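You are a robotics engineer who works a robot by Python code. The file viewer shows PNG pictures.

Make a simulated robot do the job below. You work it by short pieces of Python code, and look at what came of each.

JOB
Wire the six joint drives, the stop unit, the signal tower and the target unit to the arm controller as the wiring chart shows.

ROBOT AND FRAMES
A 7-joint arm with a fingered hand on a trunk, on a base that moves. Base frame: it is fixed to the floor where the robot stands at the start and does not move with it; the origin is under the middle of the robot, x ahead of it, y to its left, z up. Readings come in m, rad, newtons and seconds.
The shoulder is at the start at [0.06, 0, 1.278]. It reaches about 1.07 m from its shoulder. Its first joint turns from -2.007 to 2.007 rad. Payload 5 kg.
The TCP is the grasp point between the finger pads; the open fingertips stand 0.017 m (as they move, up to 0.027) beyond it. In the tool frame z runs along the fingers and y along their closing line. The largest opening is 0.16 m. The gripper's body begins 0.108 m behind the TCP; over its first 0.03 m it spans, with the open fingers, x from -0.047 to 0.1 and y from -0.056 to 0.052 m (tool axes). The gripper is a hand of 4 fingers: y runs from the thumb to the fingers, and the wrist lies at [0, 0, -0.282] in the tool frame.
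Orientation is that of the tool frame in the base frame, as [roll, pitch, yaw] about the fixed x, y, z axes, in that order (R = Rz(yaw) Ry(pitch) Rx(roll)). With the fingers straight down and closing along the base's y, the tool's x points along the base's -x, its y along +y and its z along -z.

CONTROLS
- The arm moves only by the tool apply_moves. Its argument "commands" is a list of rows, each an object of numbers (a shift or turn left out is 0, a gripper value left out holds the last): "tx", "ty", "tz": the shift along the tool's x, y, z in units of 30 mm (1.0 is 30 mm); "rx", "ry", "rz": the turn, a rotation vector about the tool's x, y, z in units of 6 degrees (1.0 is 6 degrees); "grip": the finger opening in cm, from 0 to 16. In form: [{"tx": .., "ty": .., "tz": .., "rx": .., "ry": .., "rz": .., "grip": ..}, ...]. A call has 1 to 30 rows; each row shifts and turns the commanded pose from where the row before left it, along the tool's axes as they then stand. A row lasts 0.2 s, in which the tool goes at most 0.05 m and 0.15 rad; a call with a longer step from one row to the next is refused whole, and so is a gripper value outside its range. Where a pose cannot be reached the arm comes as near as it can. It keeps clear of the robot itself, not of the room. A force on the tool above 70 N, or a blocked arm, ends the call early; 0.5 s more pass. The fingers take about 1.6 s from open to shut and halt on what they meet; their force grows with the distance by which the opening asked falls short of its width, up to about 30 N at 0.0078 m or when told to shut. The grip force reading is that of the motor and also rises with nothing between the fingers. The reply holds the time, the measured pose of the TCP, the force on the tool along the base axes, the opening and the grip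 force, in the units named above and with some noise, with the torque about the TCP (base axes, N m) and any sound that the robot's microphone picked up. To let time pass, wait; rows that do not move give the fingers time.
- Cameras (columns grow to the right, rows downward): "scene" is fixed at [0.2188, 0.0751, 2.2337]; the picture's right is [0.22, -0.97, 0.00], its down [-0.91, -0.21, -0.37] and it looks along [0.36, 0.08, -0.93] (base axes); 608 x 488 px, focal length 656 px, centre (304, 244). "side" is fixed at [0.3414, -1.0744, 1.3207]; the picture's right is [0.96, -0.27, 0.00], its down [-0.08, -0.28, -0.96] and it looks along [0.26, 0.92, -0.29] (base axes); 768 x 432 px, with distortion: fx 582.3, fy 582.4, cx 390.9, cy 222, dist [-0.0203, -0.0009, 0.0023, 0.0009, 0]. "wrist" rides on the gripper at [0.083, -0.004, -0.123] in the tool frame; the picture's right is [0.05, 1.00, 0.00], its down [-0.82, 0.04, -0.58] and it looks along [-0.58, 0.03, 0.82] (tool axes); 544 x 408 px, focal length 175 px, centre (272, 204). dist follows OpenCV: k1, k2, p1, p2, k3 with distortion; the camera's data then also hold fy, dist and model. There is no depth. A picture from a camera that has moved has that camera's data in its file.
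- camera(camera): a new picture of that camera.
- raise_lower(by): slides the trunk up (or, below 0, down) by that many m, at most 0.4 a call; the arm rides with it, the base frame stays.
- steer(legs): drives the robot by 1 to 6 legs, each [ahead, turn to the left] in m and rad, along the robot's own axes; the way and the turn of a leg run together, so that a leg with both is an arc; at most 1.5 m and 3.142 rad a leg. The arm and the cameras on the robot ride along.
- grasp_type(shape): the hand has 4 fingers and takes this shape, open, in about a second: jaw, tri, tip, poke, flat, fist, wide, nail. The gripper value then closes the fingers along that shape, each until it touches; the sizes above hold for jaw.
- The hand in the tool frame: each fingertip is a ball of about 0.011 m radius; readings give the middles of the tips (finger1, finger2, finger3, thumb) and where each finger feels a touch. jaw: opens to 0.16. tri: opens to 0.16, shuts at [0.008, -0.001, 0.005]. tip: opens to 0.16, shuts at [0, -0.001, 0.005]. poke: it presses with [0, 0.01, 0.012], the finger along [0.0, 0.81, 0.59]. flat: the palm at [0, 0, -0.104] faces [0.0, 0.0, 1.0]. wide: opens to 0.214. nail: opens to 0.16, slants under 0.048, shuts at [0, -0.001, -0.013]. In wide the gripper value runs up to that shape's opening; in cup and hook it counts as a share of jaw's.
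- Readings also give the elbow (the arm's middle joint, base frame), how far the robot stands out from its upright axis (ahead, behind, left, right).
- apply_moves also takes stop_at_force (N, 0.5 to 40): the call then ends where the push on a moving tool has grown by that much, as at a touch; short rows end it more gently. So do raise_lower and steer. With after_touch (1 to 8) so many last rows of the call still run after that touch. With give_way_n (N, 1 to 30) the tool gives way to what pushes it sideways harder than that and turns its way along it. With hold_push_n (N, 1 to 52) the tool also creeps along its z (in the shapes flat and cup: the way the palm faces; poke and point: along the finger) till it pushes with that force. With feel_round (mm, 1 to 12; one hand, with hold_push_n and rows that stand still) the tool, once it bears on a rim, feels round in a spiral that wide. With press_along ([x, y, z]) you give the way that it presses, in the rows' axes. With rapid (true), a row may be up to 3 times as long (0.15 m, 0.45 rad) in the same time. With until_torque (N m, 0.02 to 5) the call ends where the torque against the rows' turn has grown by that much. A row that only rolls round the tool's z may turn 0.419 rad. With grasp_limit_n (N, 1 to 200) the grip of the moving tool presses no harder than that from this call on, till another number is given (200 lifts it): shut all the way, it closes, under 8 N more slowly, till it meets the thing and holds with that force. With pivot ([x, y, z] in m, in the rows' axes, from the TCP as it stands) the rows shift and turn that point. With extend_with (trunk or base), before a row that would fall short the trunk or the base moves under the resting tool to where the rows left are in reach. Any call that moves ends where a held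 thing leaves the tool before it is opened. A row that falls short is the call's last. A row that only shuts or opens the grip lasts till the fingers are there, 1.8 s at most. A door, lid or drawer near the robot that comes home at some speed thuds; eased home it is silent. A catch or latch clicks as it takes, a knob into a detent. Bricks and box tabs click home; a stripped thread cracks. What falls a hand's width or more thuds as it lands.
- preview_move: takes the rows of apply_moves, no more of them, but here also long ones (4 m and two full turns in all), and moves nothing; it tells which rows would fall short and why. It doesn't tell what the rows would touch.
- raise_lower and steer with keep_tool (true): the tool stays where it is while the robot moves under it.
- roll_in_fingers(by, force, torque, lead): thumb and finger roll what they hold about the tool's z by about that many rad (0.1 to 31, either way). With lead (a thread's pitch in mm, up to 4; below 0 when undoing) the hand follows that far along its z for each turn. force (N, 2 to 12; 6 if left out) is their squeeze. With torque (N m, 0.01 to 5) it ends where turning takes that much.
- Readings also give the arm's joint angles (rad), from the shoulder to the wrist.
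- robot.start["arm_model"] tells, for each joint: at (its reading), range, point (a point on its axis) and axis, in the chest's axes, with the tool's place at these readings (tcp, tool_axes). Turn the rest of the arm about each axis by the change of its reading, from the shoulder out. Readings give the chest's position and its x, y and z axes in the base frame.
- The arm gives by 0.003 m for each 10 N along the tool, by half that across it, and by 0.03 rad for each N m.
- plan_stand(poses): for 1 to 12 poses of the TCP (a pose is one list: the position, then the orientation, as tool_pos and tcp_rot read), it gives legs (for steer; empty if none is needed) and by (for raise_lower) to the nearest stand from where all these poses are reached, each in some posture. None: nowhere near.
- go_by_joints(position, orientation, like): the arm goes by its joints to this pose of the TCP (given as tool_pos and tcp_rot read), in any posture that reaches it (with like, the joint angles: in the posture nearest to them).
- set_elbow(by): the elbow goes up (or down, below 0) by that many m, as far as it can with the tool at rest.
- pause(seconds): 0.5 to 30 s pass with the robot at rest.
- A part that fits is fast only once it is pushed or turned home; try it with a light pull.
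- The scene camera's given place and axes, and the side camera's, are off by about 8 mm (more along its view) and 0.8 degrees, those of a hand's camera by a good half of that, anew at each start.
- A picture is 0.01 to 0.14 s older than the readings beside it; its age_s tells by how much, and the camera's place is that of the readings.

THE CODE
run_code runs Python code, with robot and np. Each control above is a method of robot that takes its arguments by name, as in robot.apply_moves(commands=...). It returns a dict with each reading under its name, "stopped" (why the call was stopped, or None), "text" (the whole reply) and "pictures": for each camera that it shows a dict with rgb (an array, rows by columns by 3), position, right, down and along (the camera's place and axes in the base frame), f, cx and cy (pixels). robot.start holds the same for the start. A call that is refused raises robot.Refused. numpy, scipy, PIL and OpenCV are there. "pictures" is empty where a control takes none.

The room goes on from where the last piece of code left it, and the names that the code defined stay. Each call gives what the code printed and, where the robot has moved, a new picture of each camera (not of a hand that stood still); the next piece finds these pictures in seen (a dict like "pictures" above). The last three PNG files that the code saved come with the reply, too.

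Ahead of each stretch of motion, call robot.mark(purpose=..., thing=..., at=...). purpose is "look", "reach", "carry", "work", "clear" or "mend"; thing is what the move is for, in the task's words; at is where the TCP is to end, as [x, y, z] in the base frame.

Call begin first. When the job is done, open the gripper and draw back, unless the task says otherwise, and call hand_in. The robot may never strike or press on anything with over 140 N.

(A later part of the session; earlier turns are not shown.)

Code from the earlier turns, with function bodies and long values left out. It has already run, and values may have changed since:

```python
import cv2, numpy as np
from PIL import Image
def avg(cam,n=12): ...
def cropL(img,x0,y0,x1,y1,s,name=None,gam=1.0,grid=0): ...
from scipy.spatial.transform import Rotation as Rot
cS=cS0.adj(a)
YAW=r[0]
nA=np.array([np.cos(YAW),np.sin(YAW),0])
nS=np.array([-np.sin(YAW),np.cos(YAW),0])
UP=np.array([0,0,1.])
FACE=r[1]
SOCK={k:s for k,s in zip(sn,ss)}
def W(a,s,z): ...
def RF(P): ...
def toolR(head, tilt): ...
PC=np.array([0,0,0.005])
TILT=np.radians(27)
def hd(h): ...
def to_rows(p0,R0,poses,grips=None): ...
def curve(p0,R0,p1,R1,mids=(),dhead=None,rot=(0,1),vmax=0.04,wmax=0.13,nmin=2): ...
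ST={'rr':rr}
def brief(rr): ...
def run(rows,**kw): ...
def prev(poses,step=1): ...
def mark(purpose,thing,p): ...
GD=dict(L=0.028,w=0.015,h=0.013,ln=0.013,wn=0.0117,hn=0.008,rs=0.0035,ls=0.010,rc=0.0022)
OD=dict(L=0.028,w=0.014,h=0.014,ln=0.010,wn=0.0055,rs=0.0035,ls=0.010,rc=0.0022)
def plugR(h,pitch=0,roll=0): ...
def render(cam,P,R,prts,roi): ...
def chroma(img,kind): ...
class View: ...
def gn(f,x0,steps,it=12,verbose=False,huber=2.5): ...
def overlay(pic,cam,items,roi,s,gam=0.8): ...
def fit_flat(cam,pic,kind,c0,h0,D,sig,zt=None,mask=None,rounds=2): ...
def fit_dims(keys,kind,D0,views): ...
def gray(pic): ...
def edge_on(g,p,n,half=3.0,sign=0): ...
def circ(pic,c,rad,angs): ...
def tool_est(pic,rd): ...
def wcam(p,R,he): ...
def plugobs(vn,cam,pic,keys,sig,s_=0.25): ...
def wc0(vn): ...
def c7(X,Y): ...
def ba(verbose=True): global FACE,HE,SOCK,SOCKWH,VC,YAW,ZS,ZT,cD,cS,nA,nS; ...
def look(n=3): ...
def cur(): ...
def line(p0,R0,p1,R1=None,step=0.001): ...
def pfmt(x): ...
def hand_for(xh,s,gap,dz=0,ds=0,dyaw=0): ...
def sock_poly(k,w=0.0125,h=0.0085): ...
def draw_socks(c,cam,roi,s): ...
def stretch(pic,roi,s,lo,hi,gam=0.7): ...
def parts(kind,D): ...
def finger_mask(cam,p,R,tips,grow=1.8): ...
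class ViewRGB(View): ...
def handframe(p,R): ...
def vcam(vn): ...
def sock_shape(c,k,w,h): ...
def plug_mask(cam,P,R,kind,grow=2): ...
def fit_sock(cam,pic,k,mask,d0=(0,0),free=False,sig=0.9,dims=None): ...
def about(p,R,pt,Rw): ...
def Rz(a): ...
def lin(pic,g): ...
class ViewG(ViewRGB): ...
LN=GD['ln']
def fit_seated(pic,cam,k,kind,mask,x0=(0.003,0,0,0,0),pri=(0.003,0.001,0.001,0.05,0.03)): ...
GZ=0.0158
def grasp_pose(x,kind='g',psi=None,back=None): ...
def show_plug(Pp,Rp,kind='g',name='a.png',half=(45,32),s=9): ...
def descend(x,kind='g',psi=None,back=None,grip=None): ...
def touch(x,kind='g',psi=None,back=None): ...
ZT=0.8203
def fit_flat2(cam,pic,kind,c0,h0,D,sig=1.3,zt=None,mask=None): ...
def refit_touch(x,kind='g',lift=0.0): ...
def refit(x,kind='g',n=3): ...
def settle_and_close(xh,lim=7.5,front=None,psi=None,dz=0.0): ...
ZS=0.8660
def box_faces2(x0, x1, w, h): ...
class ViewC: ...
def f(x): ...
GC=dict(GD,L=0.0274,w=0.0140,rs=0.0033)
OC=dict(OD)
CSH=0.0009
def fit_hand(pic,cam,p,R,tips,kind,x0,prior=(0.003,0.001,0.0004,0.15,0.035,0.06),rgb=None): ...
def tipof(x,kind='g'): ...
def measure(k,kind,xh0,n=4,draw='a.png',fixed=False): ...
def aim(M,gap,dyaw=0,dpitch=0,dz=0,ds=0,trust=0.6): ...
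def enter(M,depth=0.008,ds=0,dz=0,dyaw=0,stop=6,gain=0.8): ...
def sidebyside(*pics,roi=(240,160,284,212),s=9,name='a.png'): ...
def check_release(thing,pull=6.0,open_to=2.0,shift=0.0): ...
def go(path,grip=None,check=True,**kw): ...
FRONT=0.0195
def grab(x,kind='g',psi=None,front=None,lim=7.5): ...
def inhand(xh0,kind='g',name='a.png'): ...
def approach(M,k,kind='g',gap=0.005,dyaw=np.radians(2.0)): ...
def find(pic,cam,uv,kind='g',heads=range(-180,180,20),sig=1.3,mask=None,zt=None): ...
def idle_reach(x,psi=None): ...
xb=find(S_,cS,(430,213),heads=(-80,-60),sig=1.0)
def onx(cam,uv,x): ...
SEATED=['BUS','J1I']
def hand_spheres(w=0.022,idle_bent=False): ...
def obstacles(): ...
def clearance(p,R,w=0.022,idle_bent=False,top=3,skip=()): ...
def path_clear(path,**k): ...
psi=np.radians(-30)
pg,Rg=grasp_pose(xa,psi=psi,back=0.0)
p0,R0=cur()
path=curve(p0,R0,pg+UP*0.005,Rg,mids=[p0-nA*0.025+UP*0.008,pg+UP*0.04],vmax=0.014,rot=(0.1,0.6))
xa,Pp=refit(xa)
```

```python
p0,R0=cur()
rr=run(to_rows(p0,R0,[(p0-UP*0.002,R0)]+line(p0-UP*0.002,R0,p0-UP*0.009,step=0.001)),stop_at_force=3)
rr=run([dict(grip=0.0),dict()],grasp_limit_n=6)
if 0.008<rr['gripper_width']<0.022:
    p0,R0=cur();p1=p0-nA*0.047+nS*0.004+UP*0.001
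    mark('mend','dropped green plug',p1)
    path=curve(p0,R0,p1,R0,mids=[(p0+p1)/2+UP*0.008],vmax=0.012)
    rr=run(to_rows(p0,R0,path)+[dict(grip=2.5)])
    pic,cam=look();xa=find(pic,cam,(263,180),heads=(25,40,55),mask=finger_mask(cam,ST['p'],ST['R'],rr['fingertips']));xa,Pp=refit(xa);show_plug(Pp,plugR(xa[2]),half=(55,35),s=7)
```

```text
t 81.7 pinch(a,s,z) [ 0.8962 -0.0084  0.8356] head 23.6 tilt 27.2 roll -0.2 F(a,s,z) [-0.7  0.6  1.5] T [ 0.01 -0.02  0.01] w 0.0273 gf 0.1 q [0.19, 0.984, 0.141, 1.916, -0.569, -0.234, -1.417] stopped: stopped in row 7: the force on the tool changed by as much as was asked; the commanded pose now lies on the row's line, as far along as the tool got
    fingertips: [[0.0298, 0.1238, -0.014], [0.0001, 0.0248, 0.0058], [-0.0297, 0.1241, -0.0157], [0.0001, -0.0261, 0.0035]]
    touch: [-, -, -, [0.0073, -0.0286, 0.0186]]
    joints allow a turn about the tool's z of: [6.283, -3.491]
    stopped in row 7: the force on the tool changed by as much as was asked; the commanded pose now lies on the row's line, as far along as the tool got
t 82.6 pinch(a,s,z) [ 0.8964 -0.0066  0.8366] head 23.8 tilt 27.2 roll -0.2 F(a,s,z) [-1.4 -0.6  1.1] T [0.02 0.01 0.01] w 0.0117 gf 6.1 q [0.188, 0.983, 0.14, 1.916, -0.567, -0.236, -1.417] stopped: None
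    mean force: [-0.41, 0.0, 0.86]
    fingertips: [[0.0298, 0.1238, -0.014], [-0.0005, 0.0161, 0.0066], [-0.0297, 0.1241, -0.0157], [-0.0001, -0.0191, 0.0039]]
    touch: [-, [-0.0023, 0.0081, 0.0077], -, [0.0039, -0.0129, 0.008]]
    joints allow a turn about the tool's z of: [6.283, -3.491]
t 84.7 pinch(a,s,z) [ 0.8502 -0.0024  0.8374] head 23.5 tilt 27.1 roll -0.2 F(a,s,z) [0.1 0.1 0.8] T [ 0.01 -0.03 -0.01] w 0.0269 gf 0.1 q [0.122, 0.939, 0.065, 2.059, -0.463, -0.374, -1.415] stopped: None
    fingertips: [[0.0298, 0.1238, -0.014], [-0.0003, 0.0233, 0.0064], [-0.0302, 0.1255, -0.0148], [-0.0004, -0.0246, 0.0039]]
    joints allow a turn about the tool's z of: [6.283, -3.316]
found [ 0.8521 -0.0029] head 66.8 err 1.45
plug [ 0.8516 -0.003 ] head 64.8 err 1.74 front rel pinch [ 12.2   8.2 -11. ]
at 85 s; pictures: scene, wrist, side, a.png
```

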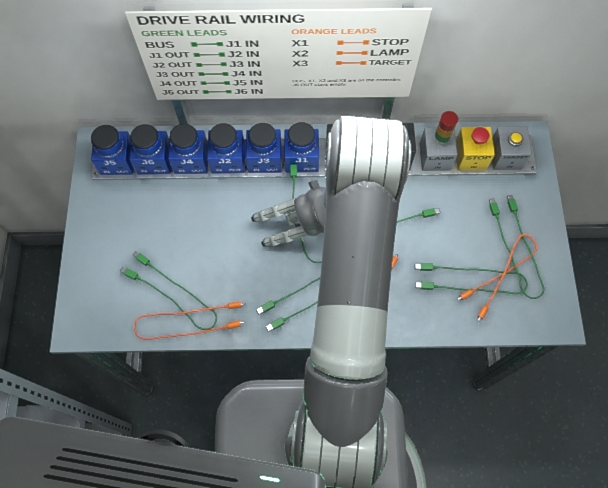

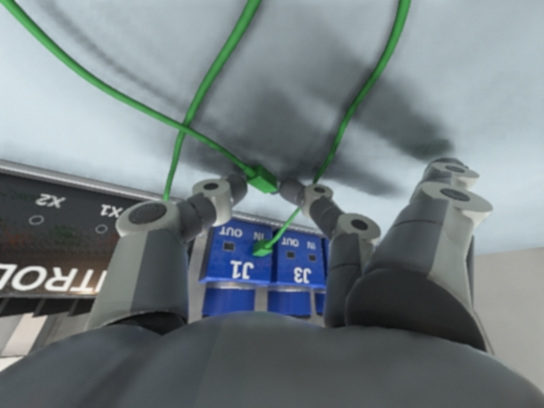

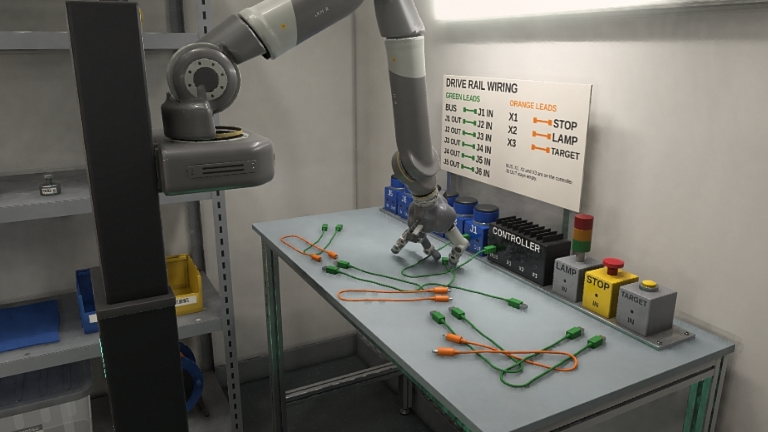

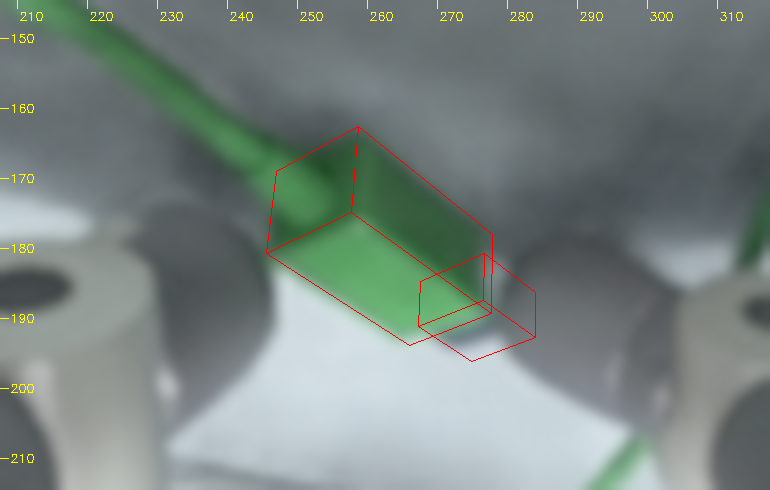

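```python
def fit_tilt(x,kind='g',lift=None,pitch0=0.0,n=3):
    """lying plug whose tail may be propped up; lift: known height of the nails over the table"""
    pic,cam=look(n);D=GC if kind=='g' else OC;D0=GD if kind=='g' else OD;pr=parts(kind,D);mk=finger_mask(cam,ST['p'],ST['R'],ST['rr']['fingertips'],1.5)
    o,F=handframe(ST['p'],ST['R']);zt=ZT if lift is None else o[2]-GZ-lift
    def pose(y):
        R=plugR(y[2],y[3],y[4] if kind=='g' else 0);z=zt+D0['h']/2+max(0,y[3])*D0['L']+(abs(y[4])*D0['w']/2 if kind=='g' else 0)
        return np.r_[y[:2]+hd(y[2])[:2]*D0['L']/2,z],R
    def posec(y): P,R=pose(y);return P+R[:,0]*CSH,R
    y=np.r_[x[:3],pitch0-0.01,0.]
    for k in range(2):
        v=ViewC(cam,pic,kind,*posec(y),D,sig=1.42,pad=3 if k else 5,mask=mk)
        y,sd,e=gn(lambda y:np.r_[v.res(*posec(y),pr),2.5*(y[3]-pitch0)/0.08,2.5*y[4]/0.04],y,[3e-4,3e-4,0.015,0.02,0.03],huber=1.5)
    P,R=pose(y);E=Rot.from_matrix(F.T@R).as_euler('ZYX');xh=np.r_[F.T@(P-o),E[0],-E[1],E[2]];q=plugR(xh[3]).T@xh[:3]
    print('plug',RF(np.r_[y[:2],zt]),'head %.1f pitch %.1f roll %.1f'%(np.degrees((y[2]-YAW+np.pi)%(2*np.pi)-np.pi),*np.degrees(y[3:])),'| rel. hand yaw %.1f along %.1f across %.1f up %.1f'%(np.degrees(xh[3]),*(q*1000)),'err %.2f'%e)
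    ST['plug']=(P,R);return y,xh
ya,xh_=fit_tilt(xa);show_plug(*ST['plug'],half=(55,35),s=7)
psi=np.radians(8);pg,Rg=grasp_pose(ya,psi=psi);print(clearance(pg,Rg,w=0.024))
p0,R0=cur();path=curve(p0,R0,pg+UP*0.004,Rg,vmax=0.012,wmax=0.12);print(path_clear(path,w=0.026));prev(path)
```

```text
plug [ 0.8499 -0.0045  0.8203] head 60.1 pitch -5.3 roll -0.2 | rel. hand yaw 36.7 along 12.6 across -1.1 up -11.0 err 0.70
[(11.1, 'thumbk2', 'relief BUS'), (19.1, 'thumb', 'plug BUS'), (36.5, 'thumbk2', 'controller')]
(12.2, 'thumbk2', 'relief BUS')
every row is in reach
fingertips at the last pose, as now bent (base frame): [[0.697, 0.17, 0.844], [0.802, 0.192, 0.838], [0.704, 0.223, 0.871], [0.85, 0.185, 0.84]]
at 85 s; pictures: scene, wrist, side, a.png
```

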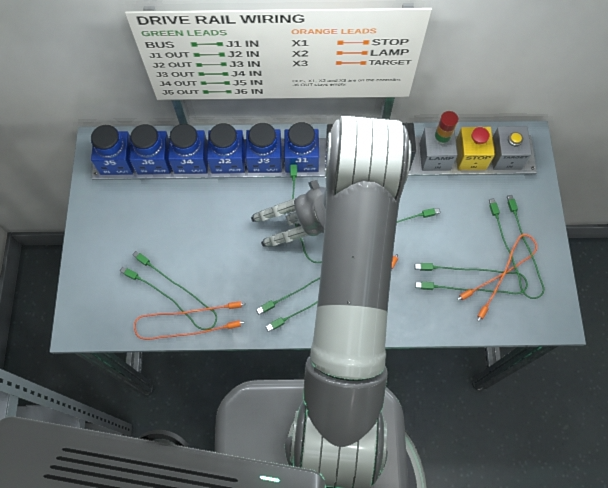

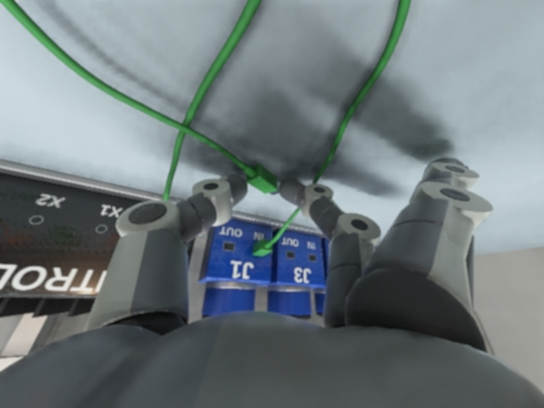

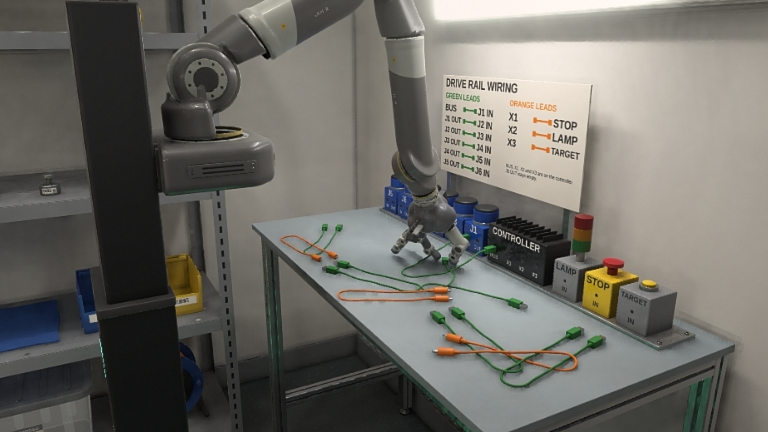

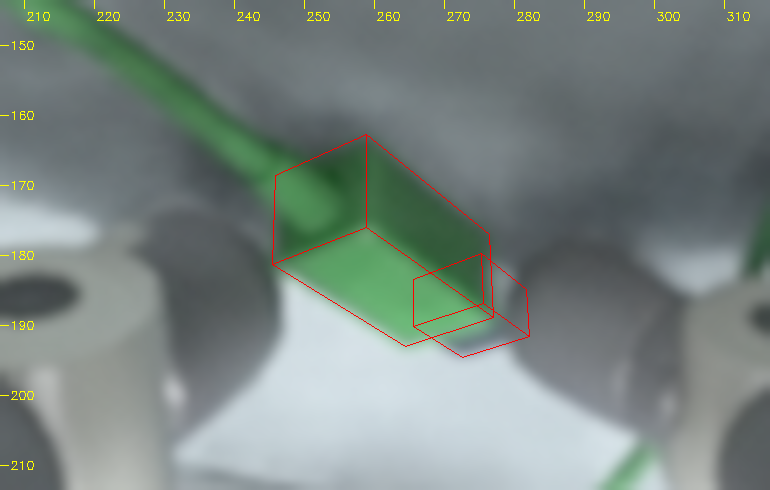

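```python
PSI=np.radians(9)
pg,Rg=grasp_pose(ya);p0,R0=cur()
mark('reach','green lead for J1 OUT',pg)
path=curve(p0,R0,pg+UP*0.004,Rg,mids=[(p0+pg)/2+UP*0.018],vmax=0.012,wmax=0.12)
rr=run(to_rows(p0,R0,path,[None]*(len(path)-3)+[2.1]*3))
ya,xh_=fit_tilt(ya,pitch0=ya[3]*0.7);show_plug(*ST['plug'],half=(55,35),s=7)
```

```text
t 87.0 pinch(a,s,z) [ 0.8471 -0.0102  0.8397] head 69.5 tilt 27.0 roll 0.0 F(a,s,z) [-0.  -0.9  1. ] T [ 0.01  0.03 -0.01] w 0.0208 gf 0.1 q [0.941, 1.356, 0.922, 1.806, -1.21, 0.585, -2.501] stopped: None
    fingertips: [[0.0297, 0.1232, -0.0142], [0.0002, 0.0177, 0.0047], [-0.0299, 0.1203, -0.0116], [-0.0003, -0.0223, 0.0033]]
    joints allow a turn about the tool's z of: [6.283, -0.524]
plug [ 0.8496 -0.0045  0.8203] head 63.3 pitch -7.1 roll -0.0 | rel. hand yaw -6.1 along 20.8 across -0.1 up -13.6 err 0.72
at 87 s; pictures: scene, wrist, side, a.png
```

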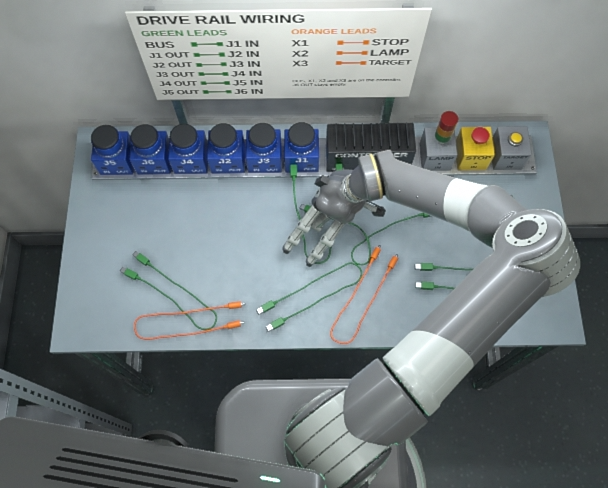

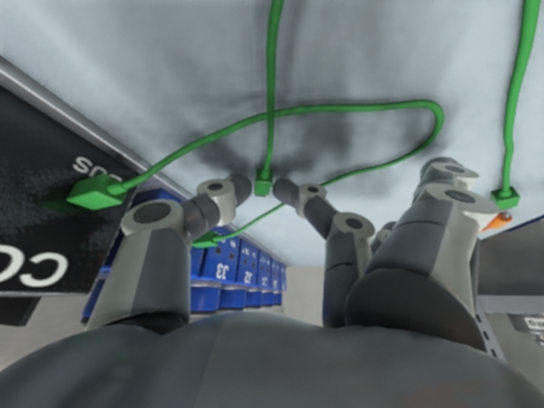

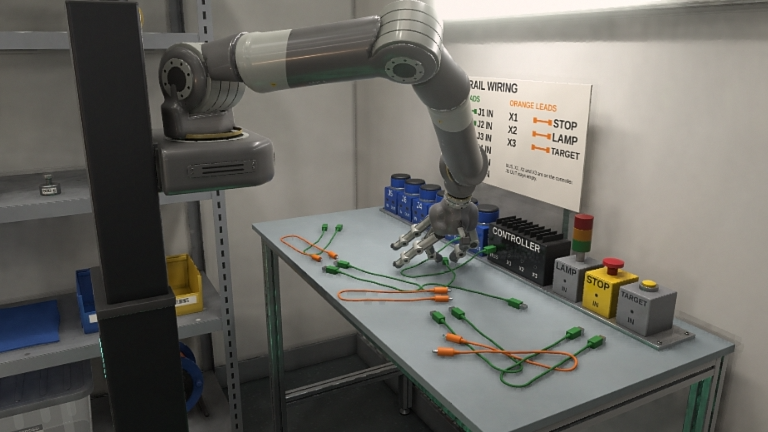

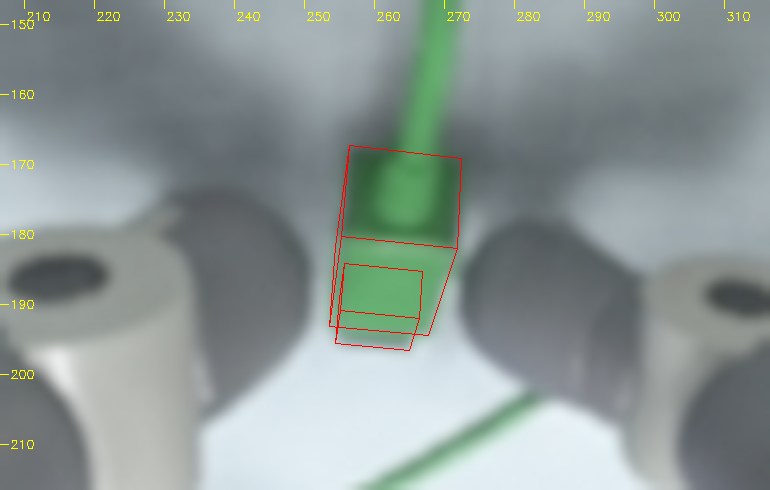

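```python
BIAS=0.0006
def grab(y,kind='g',psi=None,front=None,lim=6,dz=0.0002):
    front=FRONT if front is None else front;psi=PSI if psi is None else psi;D=GD if kind=='g' else OD;pit=y[3] if len(y)>3 else 0
    rr=touch(y,kind,psi,front-D['L']/2)
    if not rr['stopped']: print('NO TOUCH');return None
    y,xh=fit_tilt(y,kind,lift=0,pitch0=pit*0.8)
    p0,R0=cur();o,F=handframe(p0,R0);Rp=plugR(xh[3]);q=Rp.T@xh[:3]
    d=F@(Rp[:,0]*(q[0]-front)+Rp[:,1]*(q[1]+BIAS));dy=xh[3]+psi
    if np.linalg.norm(d)>0.006 or abs(dy)>0.15: print('PLUG MOVED');return None
    d[2]=dz;p1,R1=about(p0,R0,o,Rz(dy));p1=p1+d
    rr=run(to_rows(p0,R0,[(p1,R1)])+[dict(grip=0.0),dict()],grasp_limit_n=lim)
    return np.r_[plugR(-psi*0.7)@np.array([front,-BIAS,q[2]-0.0002]),-psi*0.7,xh[4],0]
PSI=np.radians(11)
xh0=grab(ya)
if xh0 is not None: xh=inhand(xh0)
```

```text
t 88.5 pinch(a,s,z) [ 0.8477 -0.0087  0.8363] head 74.2 tilt 27.0 roll -0.1 F(a,s,z) [0.2 0.6 1.1] T [-0.01  0.01  0.01] w 0.0204 gf 0.1 q [0.937, 1.391, 0.944, 1.763, -1.196, 0.656, -2.642] stopped: stopped in row 5: the force on the tool changed by as much as was asked; the commanded pose now lies on the row's line, as far along as the tool got
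    fingertips: [[0.0304, 0.1251, -0.0153], [-0.0001, 0.02, 0.0062], [-0.0302, 0.1251, -0.0154], [-0.0007, -0.0239, 0.0042]]
    touch: [-, -, -, [0.0081, -0.0256, 0.0189]]
    joints allow a turn about the tool's z of: [6.283, -0.349]
    stopped in row 5: the force on the tool changed by as much as was asked; the commanded pose now lies on the row's line, as far along as the tool got
plug [ 0.8489 -0.0053  0.8208] head 63.2 pitch -7.0 roll -0.3 | rel. hand yaw -10.9 along 18.3 across 0.6 up -9.5 err 0.72
t 90.2 pinch(a,s,z) [ 0.8458 -0.0094  0.8362] head 74.8 tilt 27.0 roll 0.5 F(a,s,z) [ 0.  -0.3  0.9] T [ 0.04  0.13 -0.01] w 0.0119 gf 4.2 q [0.941, 1.391, 0.946, 1.763, -1.192, 0.668, -2.658] stopped: None
    mean force: [-0.52, -0.14, -0.2]
    fingertips: [[0.0297, 0.1115, -0.0044], [-0.0007, 0.0157, 0.0059], [-0.0297, 0.109, -0.0042], [-0.0005, -0.0195, 0.0038]]
    touch: [-, [0.0015, 0.0065, 0.0055], -, [-0.0012, -0.0079, 0.0054]]
    joints allow a turn about the tool's z of: [6.283, -0.349]
in hand fwd 19.6 left -3.3 up -9.7 mm, yaw -7.9 pitch -7.2 roll -0.8 tip [ 31.4  -4.9 -11.2] err 0.75
at 90 s; pictures: scene, wrist, side, a.png
```

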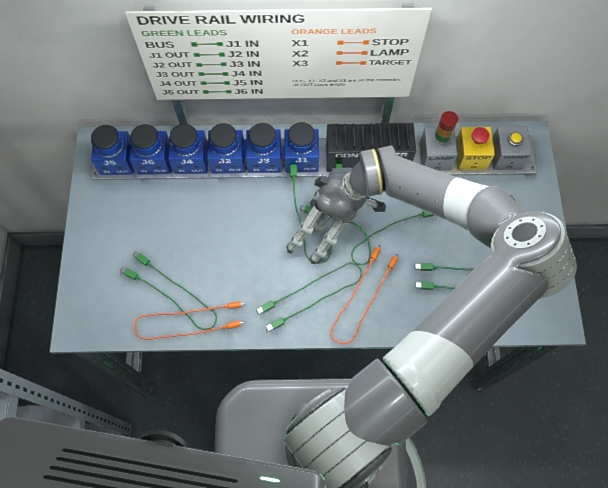

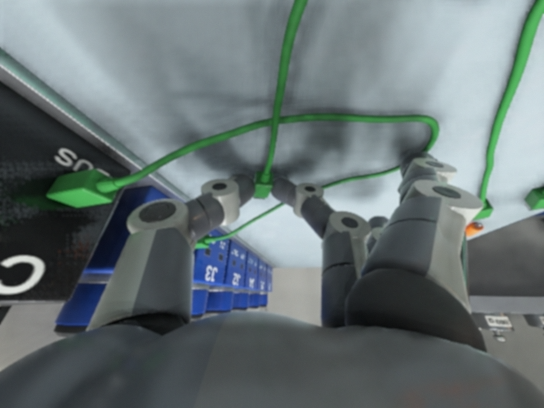

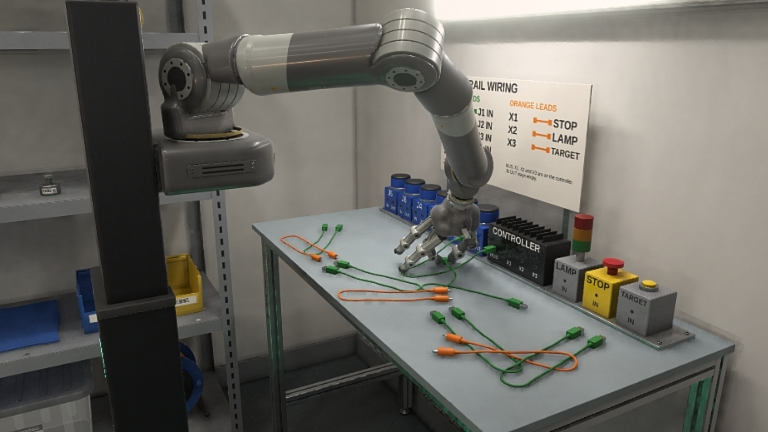

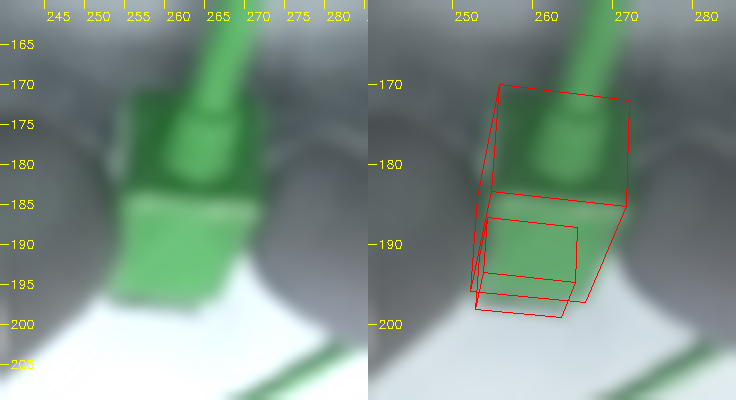

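```python
def carry(xh,k,mids=None,gap=0.020,rot=(0.15,0.9),dhead=None,lim=9,vmax=0.03,dry=False,kind='g',thing=None):
    global LN
    LN=(GD if kind=='g' else OD)['ln']
    p0,R0=cur();pf,Rf=hand_for(np.r_[xh[:5],0],SOCK[k],gap)
    mids=[p0+UP*0.06,pf-nA*0.05+UP*0.025] if mids is None else mids(p0,pf)
    path=curve(p0,R0,pf,Rf,mids=mids,rot=rot,dhead=dhead,vmax=vmax,wmax=0.125)
    print(len(path),'rows; clearance',path_clear(path,w=0.012,idle_bent=True))
    if dry: prev(path,1 if len(path)<=30 else 2);return path
    mark('carry',thing or ('green' if kind=='g' else 'orange')+' lead to '+k.replace('I',' IN').replace('O',' OUT') if k[0]=='J' else thing or 'orange lead to '+k,pf)
    if go(path,grasp_limit_n=lim) is None: return None
    return measure(k,kind,xh)
M=carry(xh,'J1O',vmax=0.02)
```

```text
13 rows; clearance (15.6, 'finger', 'relief J1I')
t 93.4 pinch(a,s,z) [ 0.8957 -0.0033  0.8724] head 7.8 tilt 33.9 roll -1.5 F(a,s,z) [ 0.3 -0.1  0.8] T [-0.04 -0.02  0.01] w 0.0114 gf 3.8 q [-0.042, 0.895, -0.024, 2.065, -0.016, -0.482, -1.414] stopped: None
    fingertips: [[0.0303, 0.098, 0.0036], [0.0001, 0.0151, 0.0057], [-0.0303, 0.0983, 0.0033], [-0.0005, -0.0195, 0.0038]]
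    touch: [-, [0.0013, 0.0076, 0.0058], -, [-0.0001, -0.0085, 0.005]]
    joints allow a turn about the tool's z of: [5.934, -3.491]
hand fwd 19.6 left -2.7 up -9.7 mm, yaw -7.1 pitch -7.3 roll -2.2 tip [ 31.4  -4.1 -11.3] 0.79
sock d [-1.02  0.29] +- [0.03 0.03] 1.07 | socket - tip (a,s,z) mm [19.51 -1.79  0.43] plug yaw 0.7 pitch -0.2 roll -2.7 idle gap 31.2 thumb gap 37.5
at 93 s; pictures: scene, wrist, side, a.png
```

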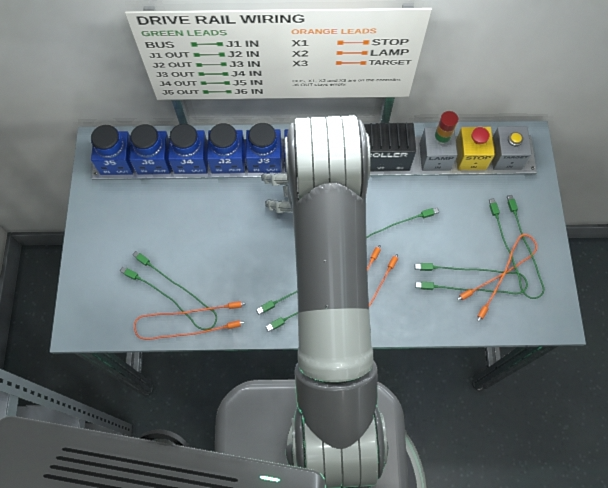

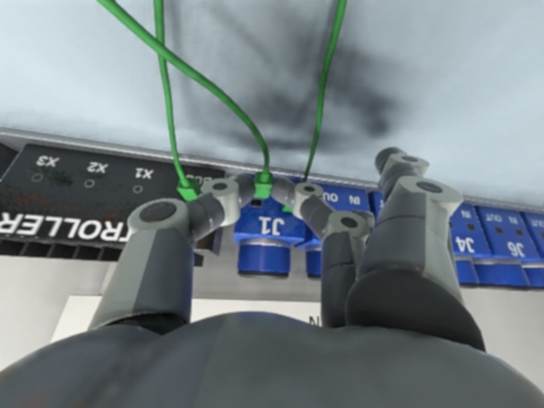

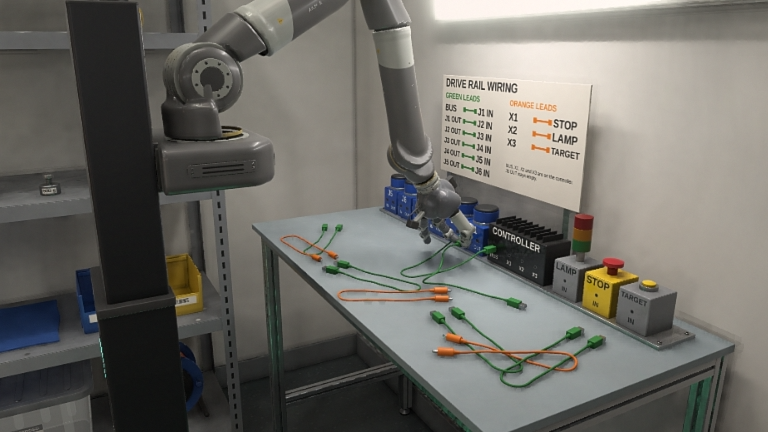

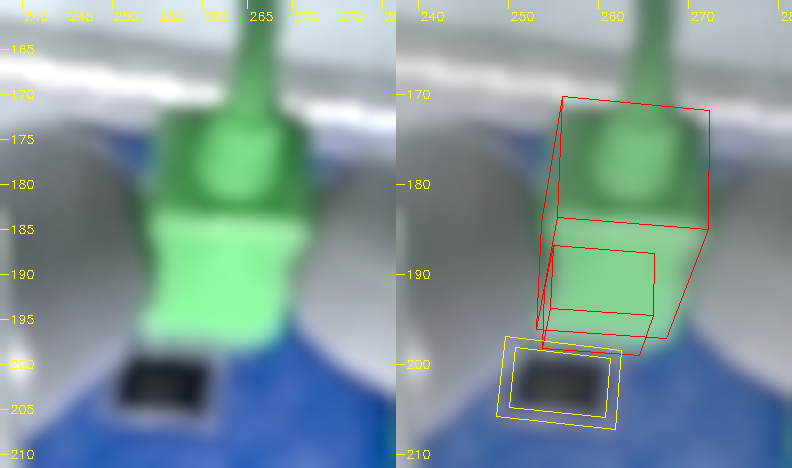

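```python
def aim(M,gap,dyaw=0,dpitch=0,dz=0,ds=0):
    p,R=cur();x=M['x'];Rw=plugR(YAW+dyaw,dpitch)@plugR(x[3],x[4],x[5]*0.7).T@toolR(0,TILT)
    return M['so']-nA*gap+UP*dz+nS*ds-Rw@(R.T@(M['tip']-p)),Rw
def approach(M,k,kind='g',gap=0.005,dyaw=np.radians(1.5),lim=10):
    p0,R0=cur();p1,R1=aim(M,gap,dyaw=dyaw);pe,Re=aim(M,-(GD if kind=='g' else OD)['ln'],dyaw=dyaw);print('clearance when home',clearance(pe,Re,w=0.011,idle_bent=True))
    mark('work',('green' if kind=='g' else 'orange')+' plug into '+(k.replace('I',' IN').replace('O',' OUT') if k[0]=='J' else k),pe)
    run(to_rows(p0,R0,curve(p0,R0,p1,R1,vmax=0.007,nmin=3)),grasp_limit_n=lim)
    return measure(k,kind,M['x'],fixed=True)
M=approach(M,'J1O')
if np.abs(M['off'][1:]).max()<0.0012:
    pic0=ST['pic'];rr=enter(M,depth=0.0065,stop=5.5);sidebyside(pic0,ST['pic'],name='b.png')
```

```text
clearance when home [(-0.2, 'idle_front', 'J3'), (1.7, 'finger', 'plug J1I'), (4.2, 'thumbnail', 'J1')]
t 94.7 pinch(a,s,z) [ 0.9096 -0.0058  0.8732] head 8.7 tilt 34.6 roll 0.9 F(a,s,z) [-0.1  0.4  0.1] T [0.   0.01 0.01] w 0.0107 gf 3.8 q [0.045, 0.909, 0.037, 2.023, -0.115, -0.456, -1.393] stopped: None
    fingertips: [[0.0304, 0.1023, 0.0009], [0.0001, 0.0151, 0.0057], [-0.0292, 0.1028, 0.0001], [-0.0005, -0.0195, 0.0038]]
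    touch: [-, [0.0003, 0.0072, 0.0065], -, [-0.0011, -0.0074, 0.0053]]
    joints allow a turn about the tool's z of: [5.934, -3.665]
hand fwd 18.9 left -2.2 up -9.6 mm, yaw -4.6 pitch -7.4 roll -0.3 tip [ 30.8  -3.2 -11.2] 0.8
sock d [-0.18  0.01] +- [0.14 0.12] 0.74 | socket - tip (a,s,z) mm [ 6.11 -0.21 -0.36] plug yaw 2.8 pitch 0.3 roll 0.4 idle gap 22.4 thumb gap 23.4
t 97.5 pinch(a,s,z) [ 0.9206 -0.0049  0.8735] head 8.7 tilt 34.6 roll 1.0 F(a,s,z) [-3.9 -0.3 -0.4] T [-0.    0.03  0.01] w 0.0115 gf 10.0 q [0.051, 0.92, 0.042, 1.984, -0.134, -0.422, -1.391] stopped: None
    fingertips: [[0.0295, 0.0948, 0.0043], [0.0001, 0.0151, 0.0057], [-0.0299, 0.095, 0.0035], [-0.0001, -0.0185, 0.0043]]
    touch: [-, [0.0006, 0.0082, 0.0051], -, [-0.0011, -0.0068, 0.0038]]
    joints allow a turn about the tool's z of: [5.934, -3.665]
depth about 5.5 mm
at 97 s; pictures: scene, wrist, side, a.png, b.png
```

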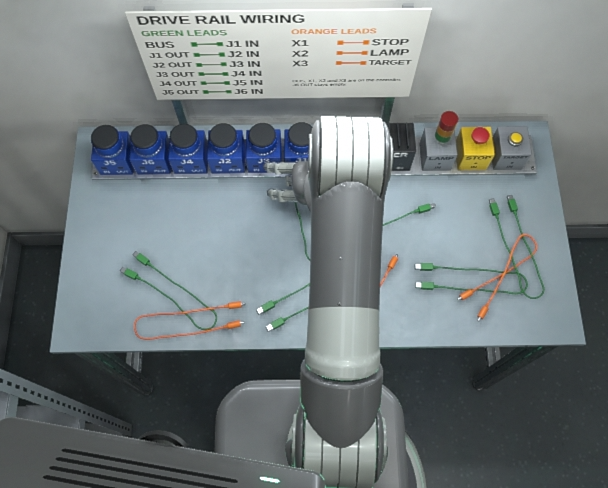

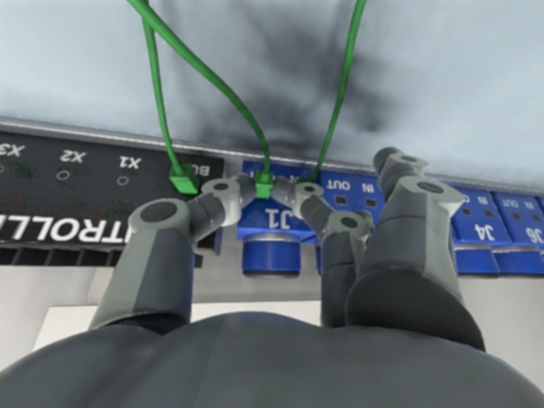

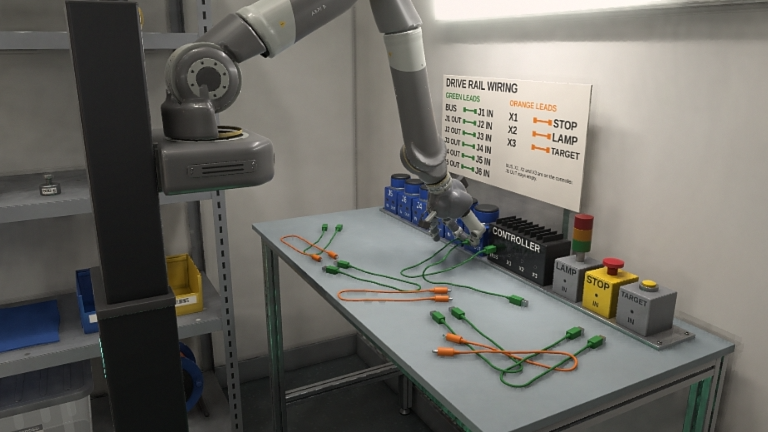

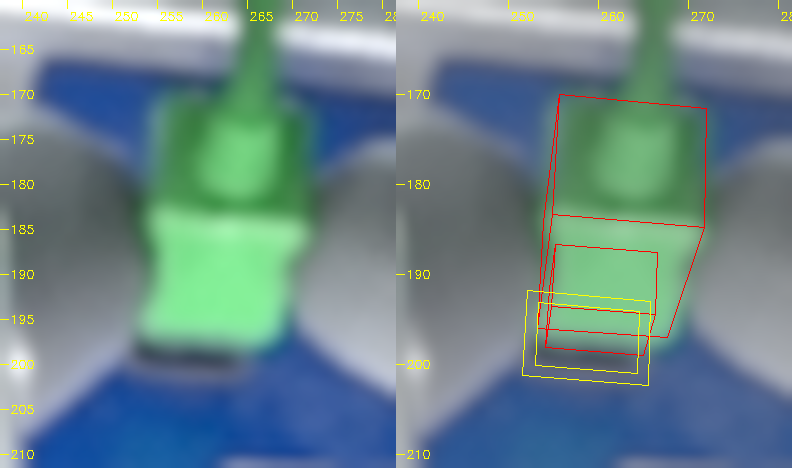

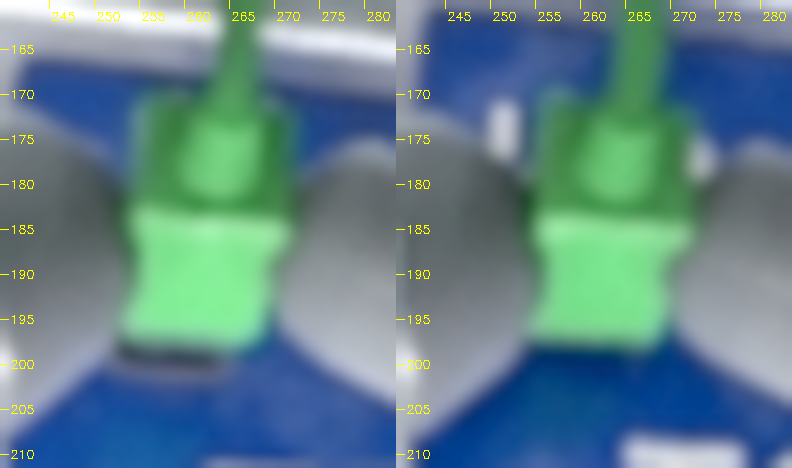

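```python
def push(depth,kind='g',lim=20,extra=0.0,dyaw=0,stop=None):
    p0,R0=cur();Fa=-RF(ST['rr']['contact_force'])[0];Fs=RF(ST['rr']['contact_force'])[1]
    d=(GD if kind=='g' else OD)['ln']-depth+(14-Fa)*0.00055+extra
    p1,R1=about(p0,R0,p0+R0@PC,Rz(dyaw));p1=p1+nA*d+nS*Fs*0.0002
    rr=run(to_rows(p0,R0,line(p0,R0,p1,R1,step=0.00135)),stop_at_force=stop or float(23-Fa),grasp_limit_n=lim)
    look();adv=RF(ST['p']-p0)[0];ST['depth']=depth+adv;print('depth about %.1f mm'%(ST['depth']*1000),'heard',rr.get('heard'));return rr
pic0=ST['pic'];rr=push(ST['depth']);sidebyside(pic0,ST['pic'])
S_=avg('scene',3);xb=find(S_,cS,(423,209),heads=(-80,-60,-40),sig=1.0)
for psi in(11,20,30): pg,Rg=grasp_pose(xb,psi=np.radians(psi));print('other',psi,clearance(pg,Rg,top=2))
D_=avg('side',2);cropL(D_['f32'],400,230,540,320,6,'b.png',gam=0.8)
```

```text
t 99.6 pinch(a,s,z) [ 0.9291 -0.0064  0.8732] head 8.7 tilt 34.3 roll 0.9 F(a,s,z) [-12.   -0.2   1.6] T [-0.01  0.04  0.14] w 0.0118 gf 19.8 q [0.058, 0.929, 0.047, 1.958, -0.155, -0.393, -1.391] stopped: None
    fingertips: [[0.0295, 0.0948, 0.0043], [0.0001, 0.0151, 0.0057], [-0.0299, 0.095, 0.0035], [-0.0002, -0.0171, 0.0032]]
    touch: [-, [-0.0004, 0.008, 0.0047], [-0.0377, 0.0937, 0.0086], [-0.0009, -0.0071, 0.004]]
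    joints allow a turn about the tool's z of: [6.109, -3.665]
    heard: snap
depth about 13.3 mm heard snap
found [ 0.8501 -0.2694] head -74.6 err 0.35
other 11 [(-26.6, 'idle_front', 'controller'), (2.0, 'idle_rear', 'plate')]
other 20 [(-24.8, 'idle_front', 'controller'), (6.5, 'idle_rear', 'plate')]
other 30 [(-13.2, 'idle_front', 'controller'), (21.9, 'idle_rear', 'plate')]
at 100 s; pictures: scene, wrist, side, a.png, b.png
```

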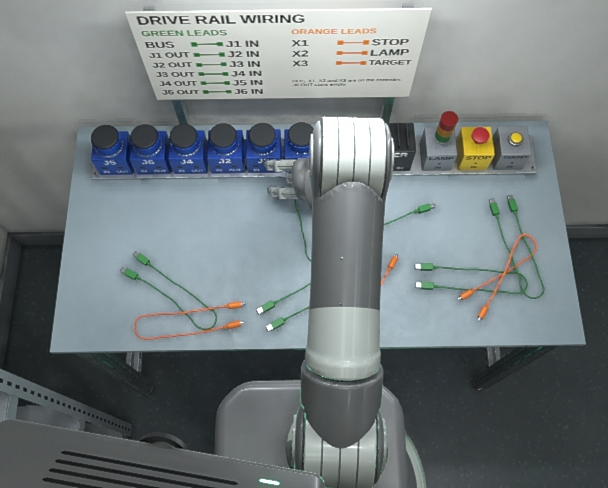

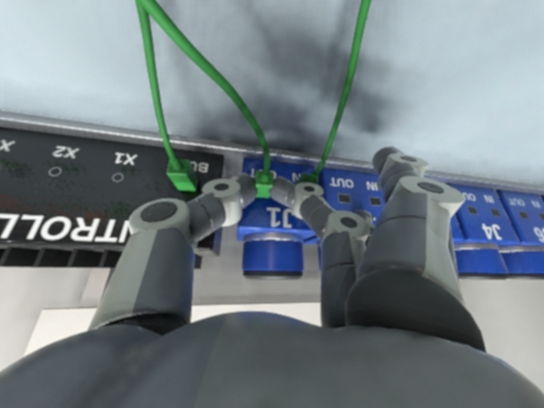

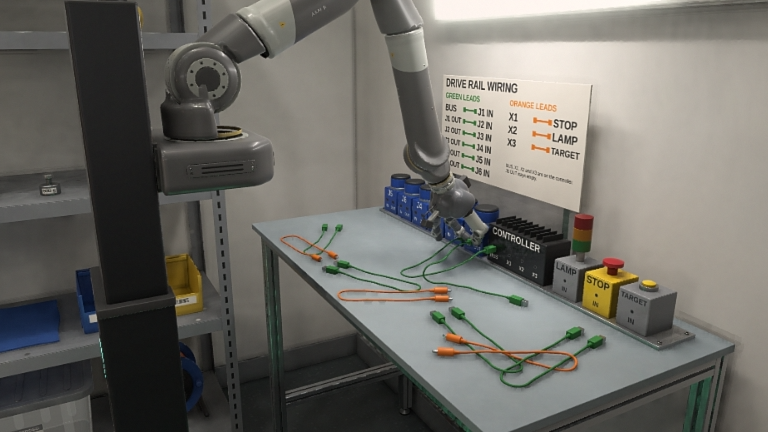

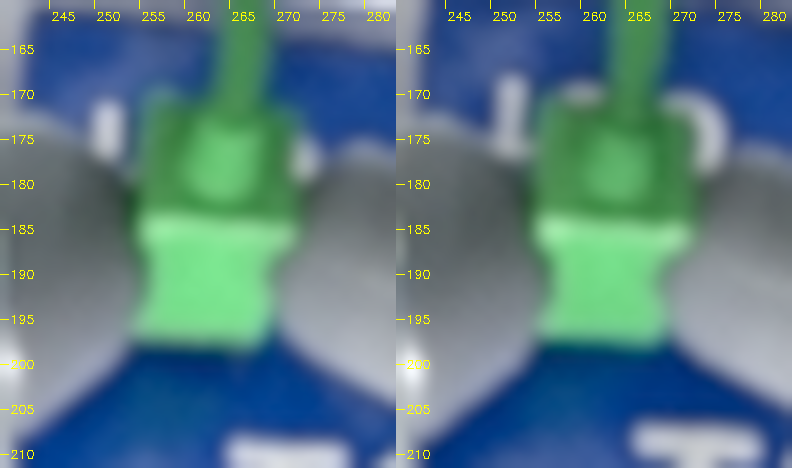

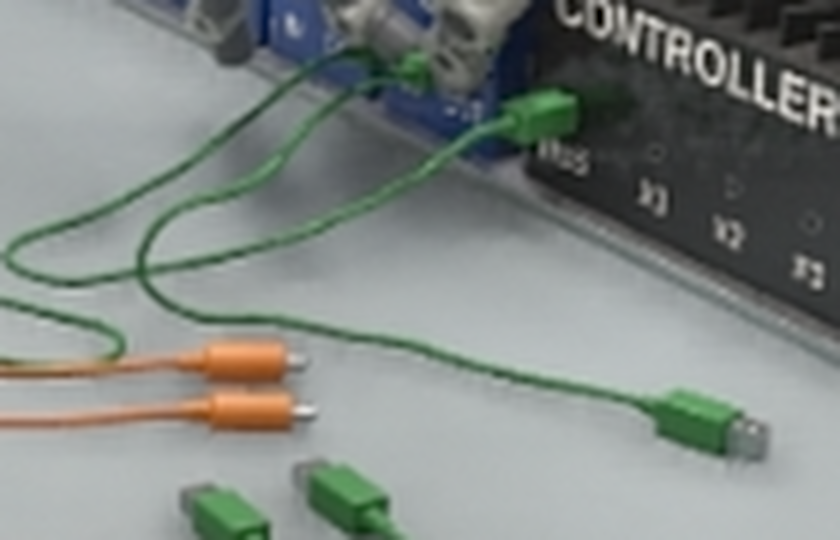

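```python
ok=check_release('green plug in J1 OUT',open_to=1.75,shift=-0.0012)
if ok:
    SEATED.append('J1O')
    for psi in(35,40,45):
        pg,Rg=grasp_pose(xb,psi=np.radians(psi),back=0);print(psi,clearance(pg,Rg,w=0.033,top=2))
    psi=np.radians(42);pg,Rg=grasp_pose(xb,psi=psi,back=0);p0,R0=cur();pre=pg+UP*0.04-nA*0.005
    path=curve(p0,R0,pre,Rg,mids=[p0+UP*0.075-nA*0.01,W(0.85,-0.05,0.96),pre+UP*0.05-nA*0.01],rot=(0.25,0.95))
    print(path_clear(path[2:],w=0.03))
    mark('reach','green lead, second plug',pg)
    rr=go(path,3.3)
    yb,xh_=fit_tilt(xb)
    P,R=ST['plug'];c=ST['cam'].proj(P).astype(int);roi=(c[0]-40,c[1]-35,c[0]+45,c[1]+25)
    Image.fromarray(np.hstack([cropL(ST['pic']['f32'],*roi,8,gam=0.8),overlay(ST['pic'],ST['cam'],[(P,R,parts('g',GD)[2:])],roi,8)])).save('a.png')
```

```text
t 100.9 pinch(a,s,z) [ 0.9264 -0.0051  0.8739] head 8.7 tilt 34.8 roll 0.9 F(a,s,z) [ 5.2  0.2 -2. ] T [ 0.01 -0.01  0.03] w 0.0115 gf 20.1 q [0.051, 0.925, 0.04, 1.972, -0.141, -0.421, -1.388] stopped: None
    fingertips: [[0.0306, 0.0948, 0.0045], [0.0001, 0.0135, 0.0065], [-0.0301, 0.0945, 0.0049], [0.0002, -0.0178, 0.0047]]
    touch: [-, [-0.0004, 0.0071, 0.0042], [-0.0387, 0.0937, 0.0105], [-0.0007, -0.0081, 0.004]]
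    joints allow a turn about the tool's z of: [5.934, -3.665]
pull 5.2 N, moved 2.2 mm
t 101.8 pinch(a,s,z) [ 0.9262 -0.0062  0.8731] head 8.8 tilt 34.7 roll 1.0 F(a,s,z) [-0.1  0.   0.4] T [ 0.01 -0.   -0.02] w 0.0155 gf 0.1 q [0.054, 0.927, 0.042, 1.969, -0.148, -0.414, -1.388] stopped: None
    fingertips: [[0.0306, 0.0948, 0.0045], [0.0006, 0.017, 0.0059], [-0.0299, 0.0951, 0.0042], [0.0002, -0.0196, 0.0033]]
    touch: [-, [0.0021, 0.0222, 0.0051], [-0.0381, 0.0937, 0.0109], -]
    joints allow a turn about the tool's z of: [5.934, -3.665]
35 [(-7.7, 'idle_front', 'controller'), (29.2, 'idle_front', 'plate')]
40 [(-0.0, 'idle_front', 'controller'), (29.7, 'idle_front', 'plate')]
45 [(8.3, 'idle_front', 'controller'), (31.6, 'idle_front', 'plate')]
(8.2, 'idle_front', 'controller')
t 104.4 pinch(a,s,z) [ 0.8471 -0.2709  0.8743] head -32.7 tilt 26.9 roll -0.3 F(a,s,z) [ 0.4  0.5 -0.2] T [-0.   -0.01 -0.01] w 0.0332 gf 0.0 q [0.227, 0.883, -0.168, 1.979, 0.014, -0.195, -1.22] stopped: None
    fingertips: [[0.0303, 0.1239, -0.0145], [-0.0005, 0.0273, 0.0064], [-0.0302, 0.1249, -0.0143], [-0.0002, -0.0291, 0.0035]]
    joints allow a turn about the tool's z of: [5.76, -4.014]
plug [ 0.8507 -0.2688  0.8203] head -74.6 pitch 0.6 roll -1.2 | rel. hand yaw -41.8 along 12.5 across 4.1 up -48.1 err 0.78
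at 104 s; pictures: scene, wrist, side, a.png
```

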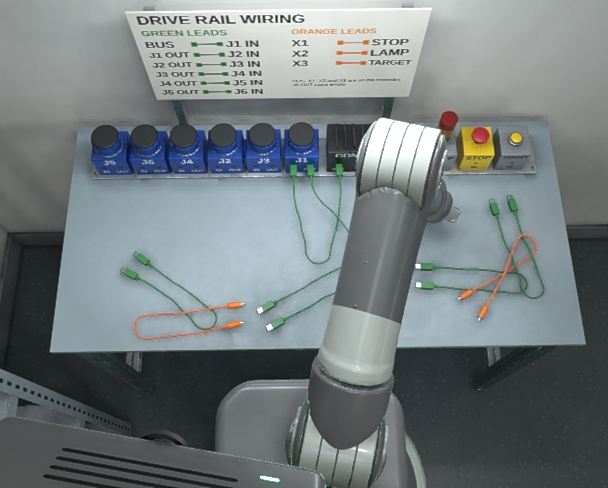

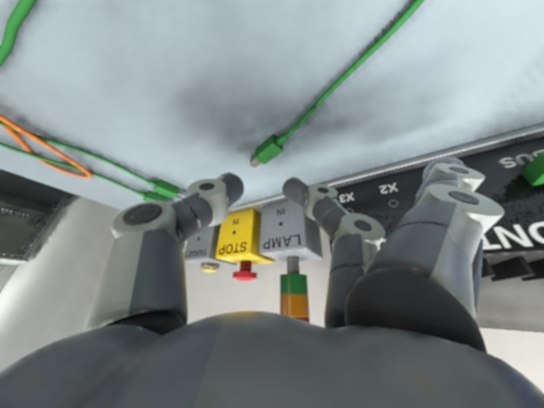

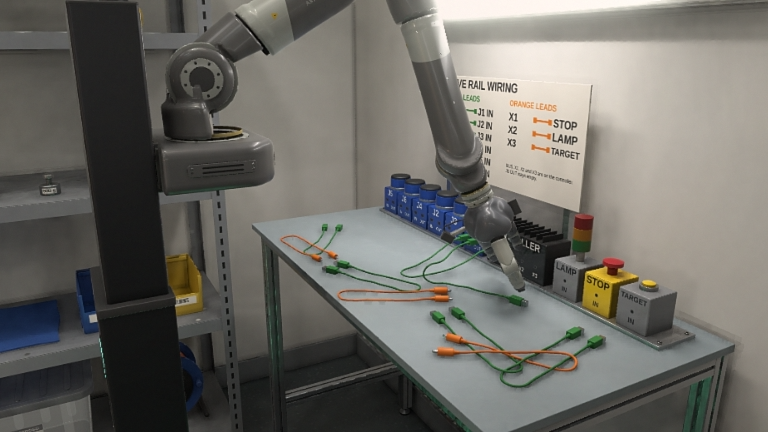

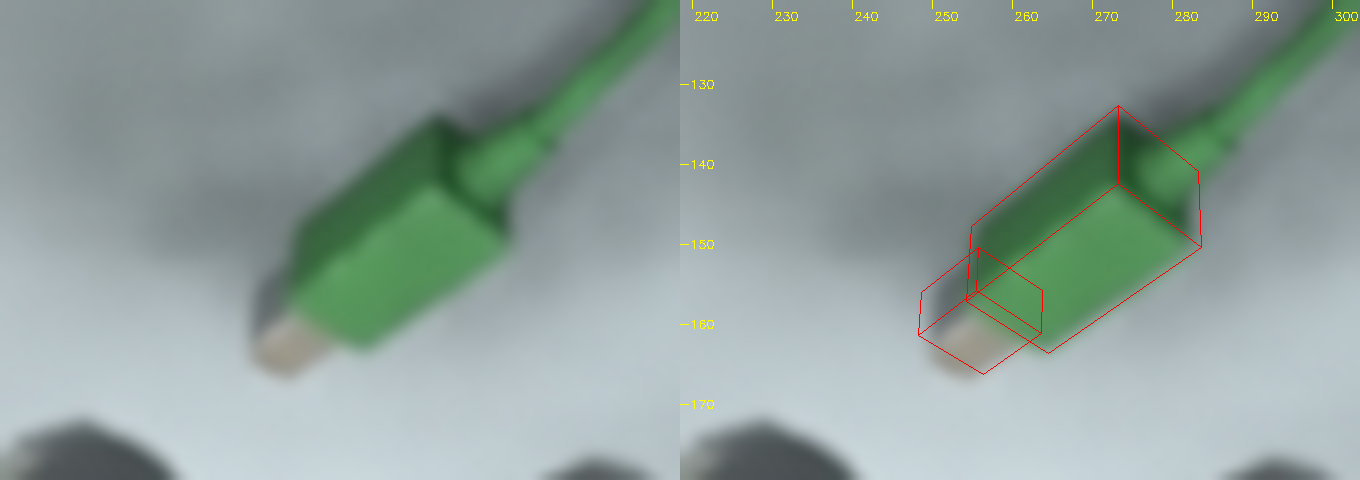

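```python
GSIDE=dict(GD,w=GD['h'],h=GD['w'],wn=GD['hn'],hn=GD['wn'])
def lying_test(x,name='a.png'):
    pic,cam=look(3);mk=finger_mask(cam,ST['p'],ST['R'],ST['rr']['fingertips']);ims=[];out=[]
    v=ViewG(cam,pic,'g',np.r_[x[:2],ZT+0.0067]+hd(x[2])*GD['L']/2,plugR(x[2]),GD,sig=1.0,pad=3,mask=mk)
    for nm,D in(('flat',GD),('on side',GSIDE)):
        pr=parts('g',D);pose=lambda y:(np.r_[y[:2],ZT+D['h']/2+y[3]]+hd(y[2])*D['L']/2,plugR(y[2]))
        y,sd,e=gn(lambda y:np.r_[v.res(*pose(y),pr),y[3]/0.0007*5],np.r_[x[:3],0],[3e-4,3e-4,0.015,3e-4]);print(nm,'err %.3f'%e,RF(np.r_[y[:2],y[3]]));out.append((e,y))
        P,R=pose(y);c=cam.proj(P).astype(int);ims.append(overlay(pic,cam,[(P,R,pr[2:])],(c[0]-25,c[1]-33,c[0]+35,c[1]+17),9))
    Image.fromarray(np.hstack(ims)).save(name);return out
o_=lying_test(yb)
```

```text
flat err 1.618 [ 0.8489 -0.2681  0.0024]
on side err 1.386 [ 0.8502 -0.269  -0.0003]
at 104 s; pictures: a.png
```

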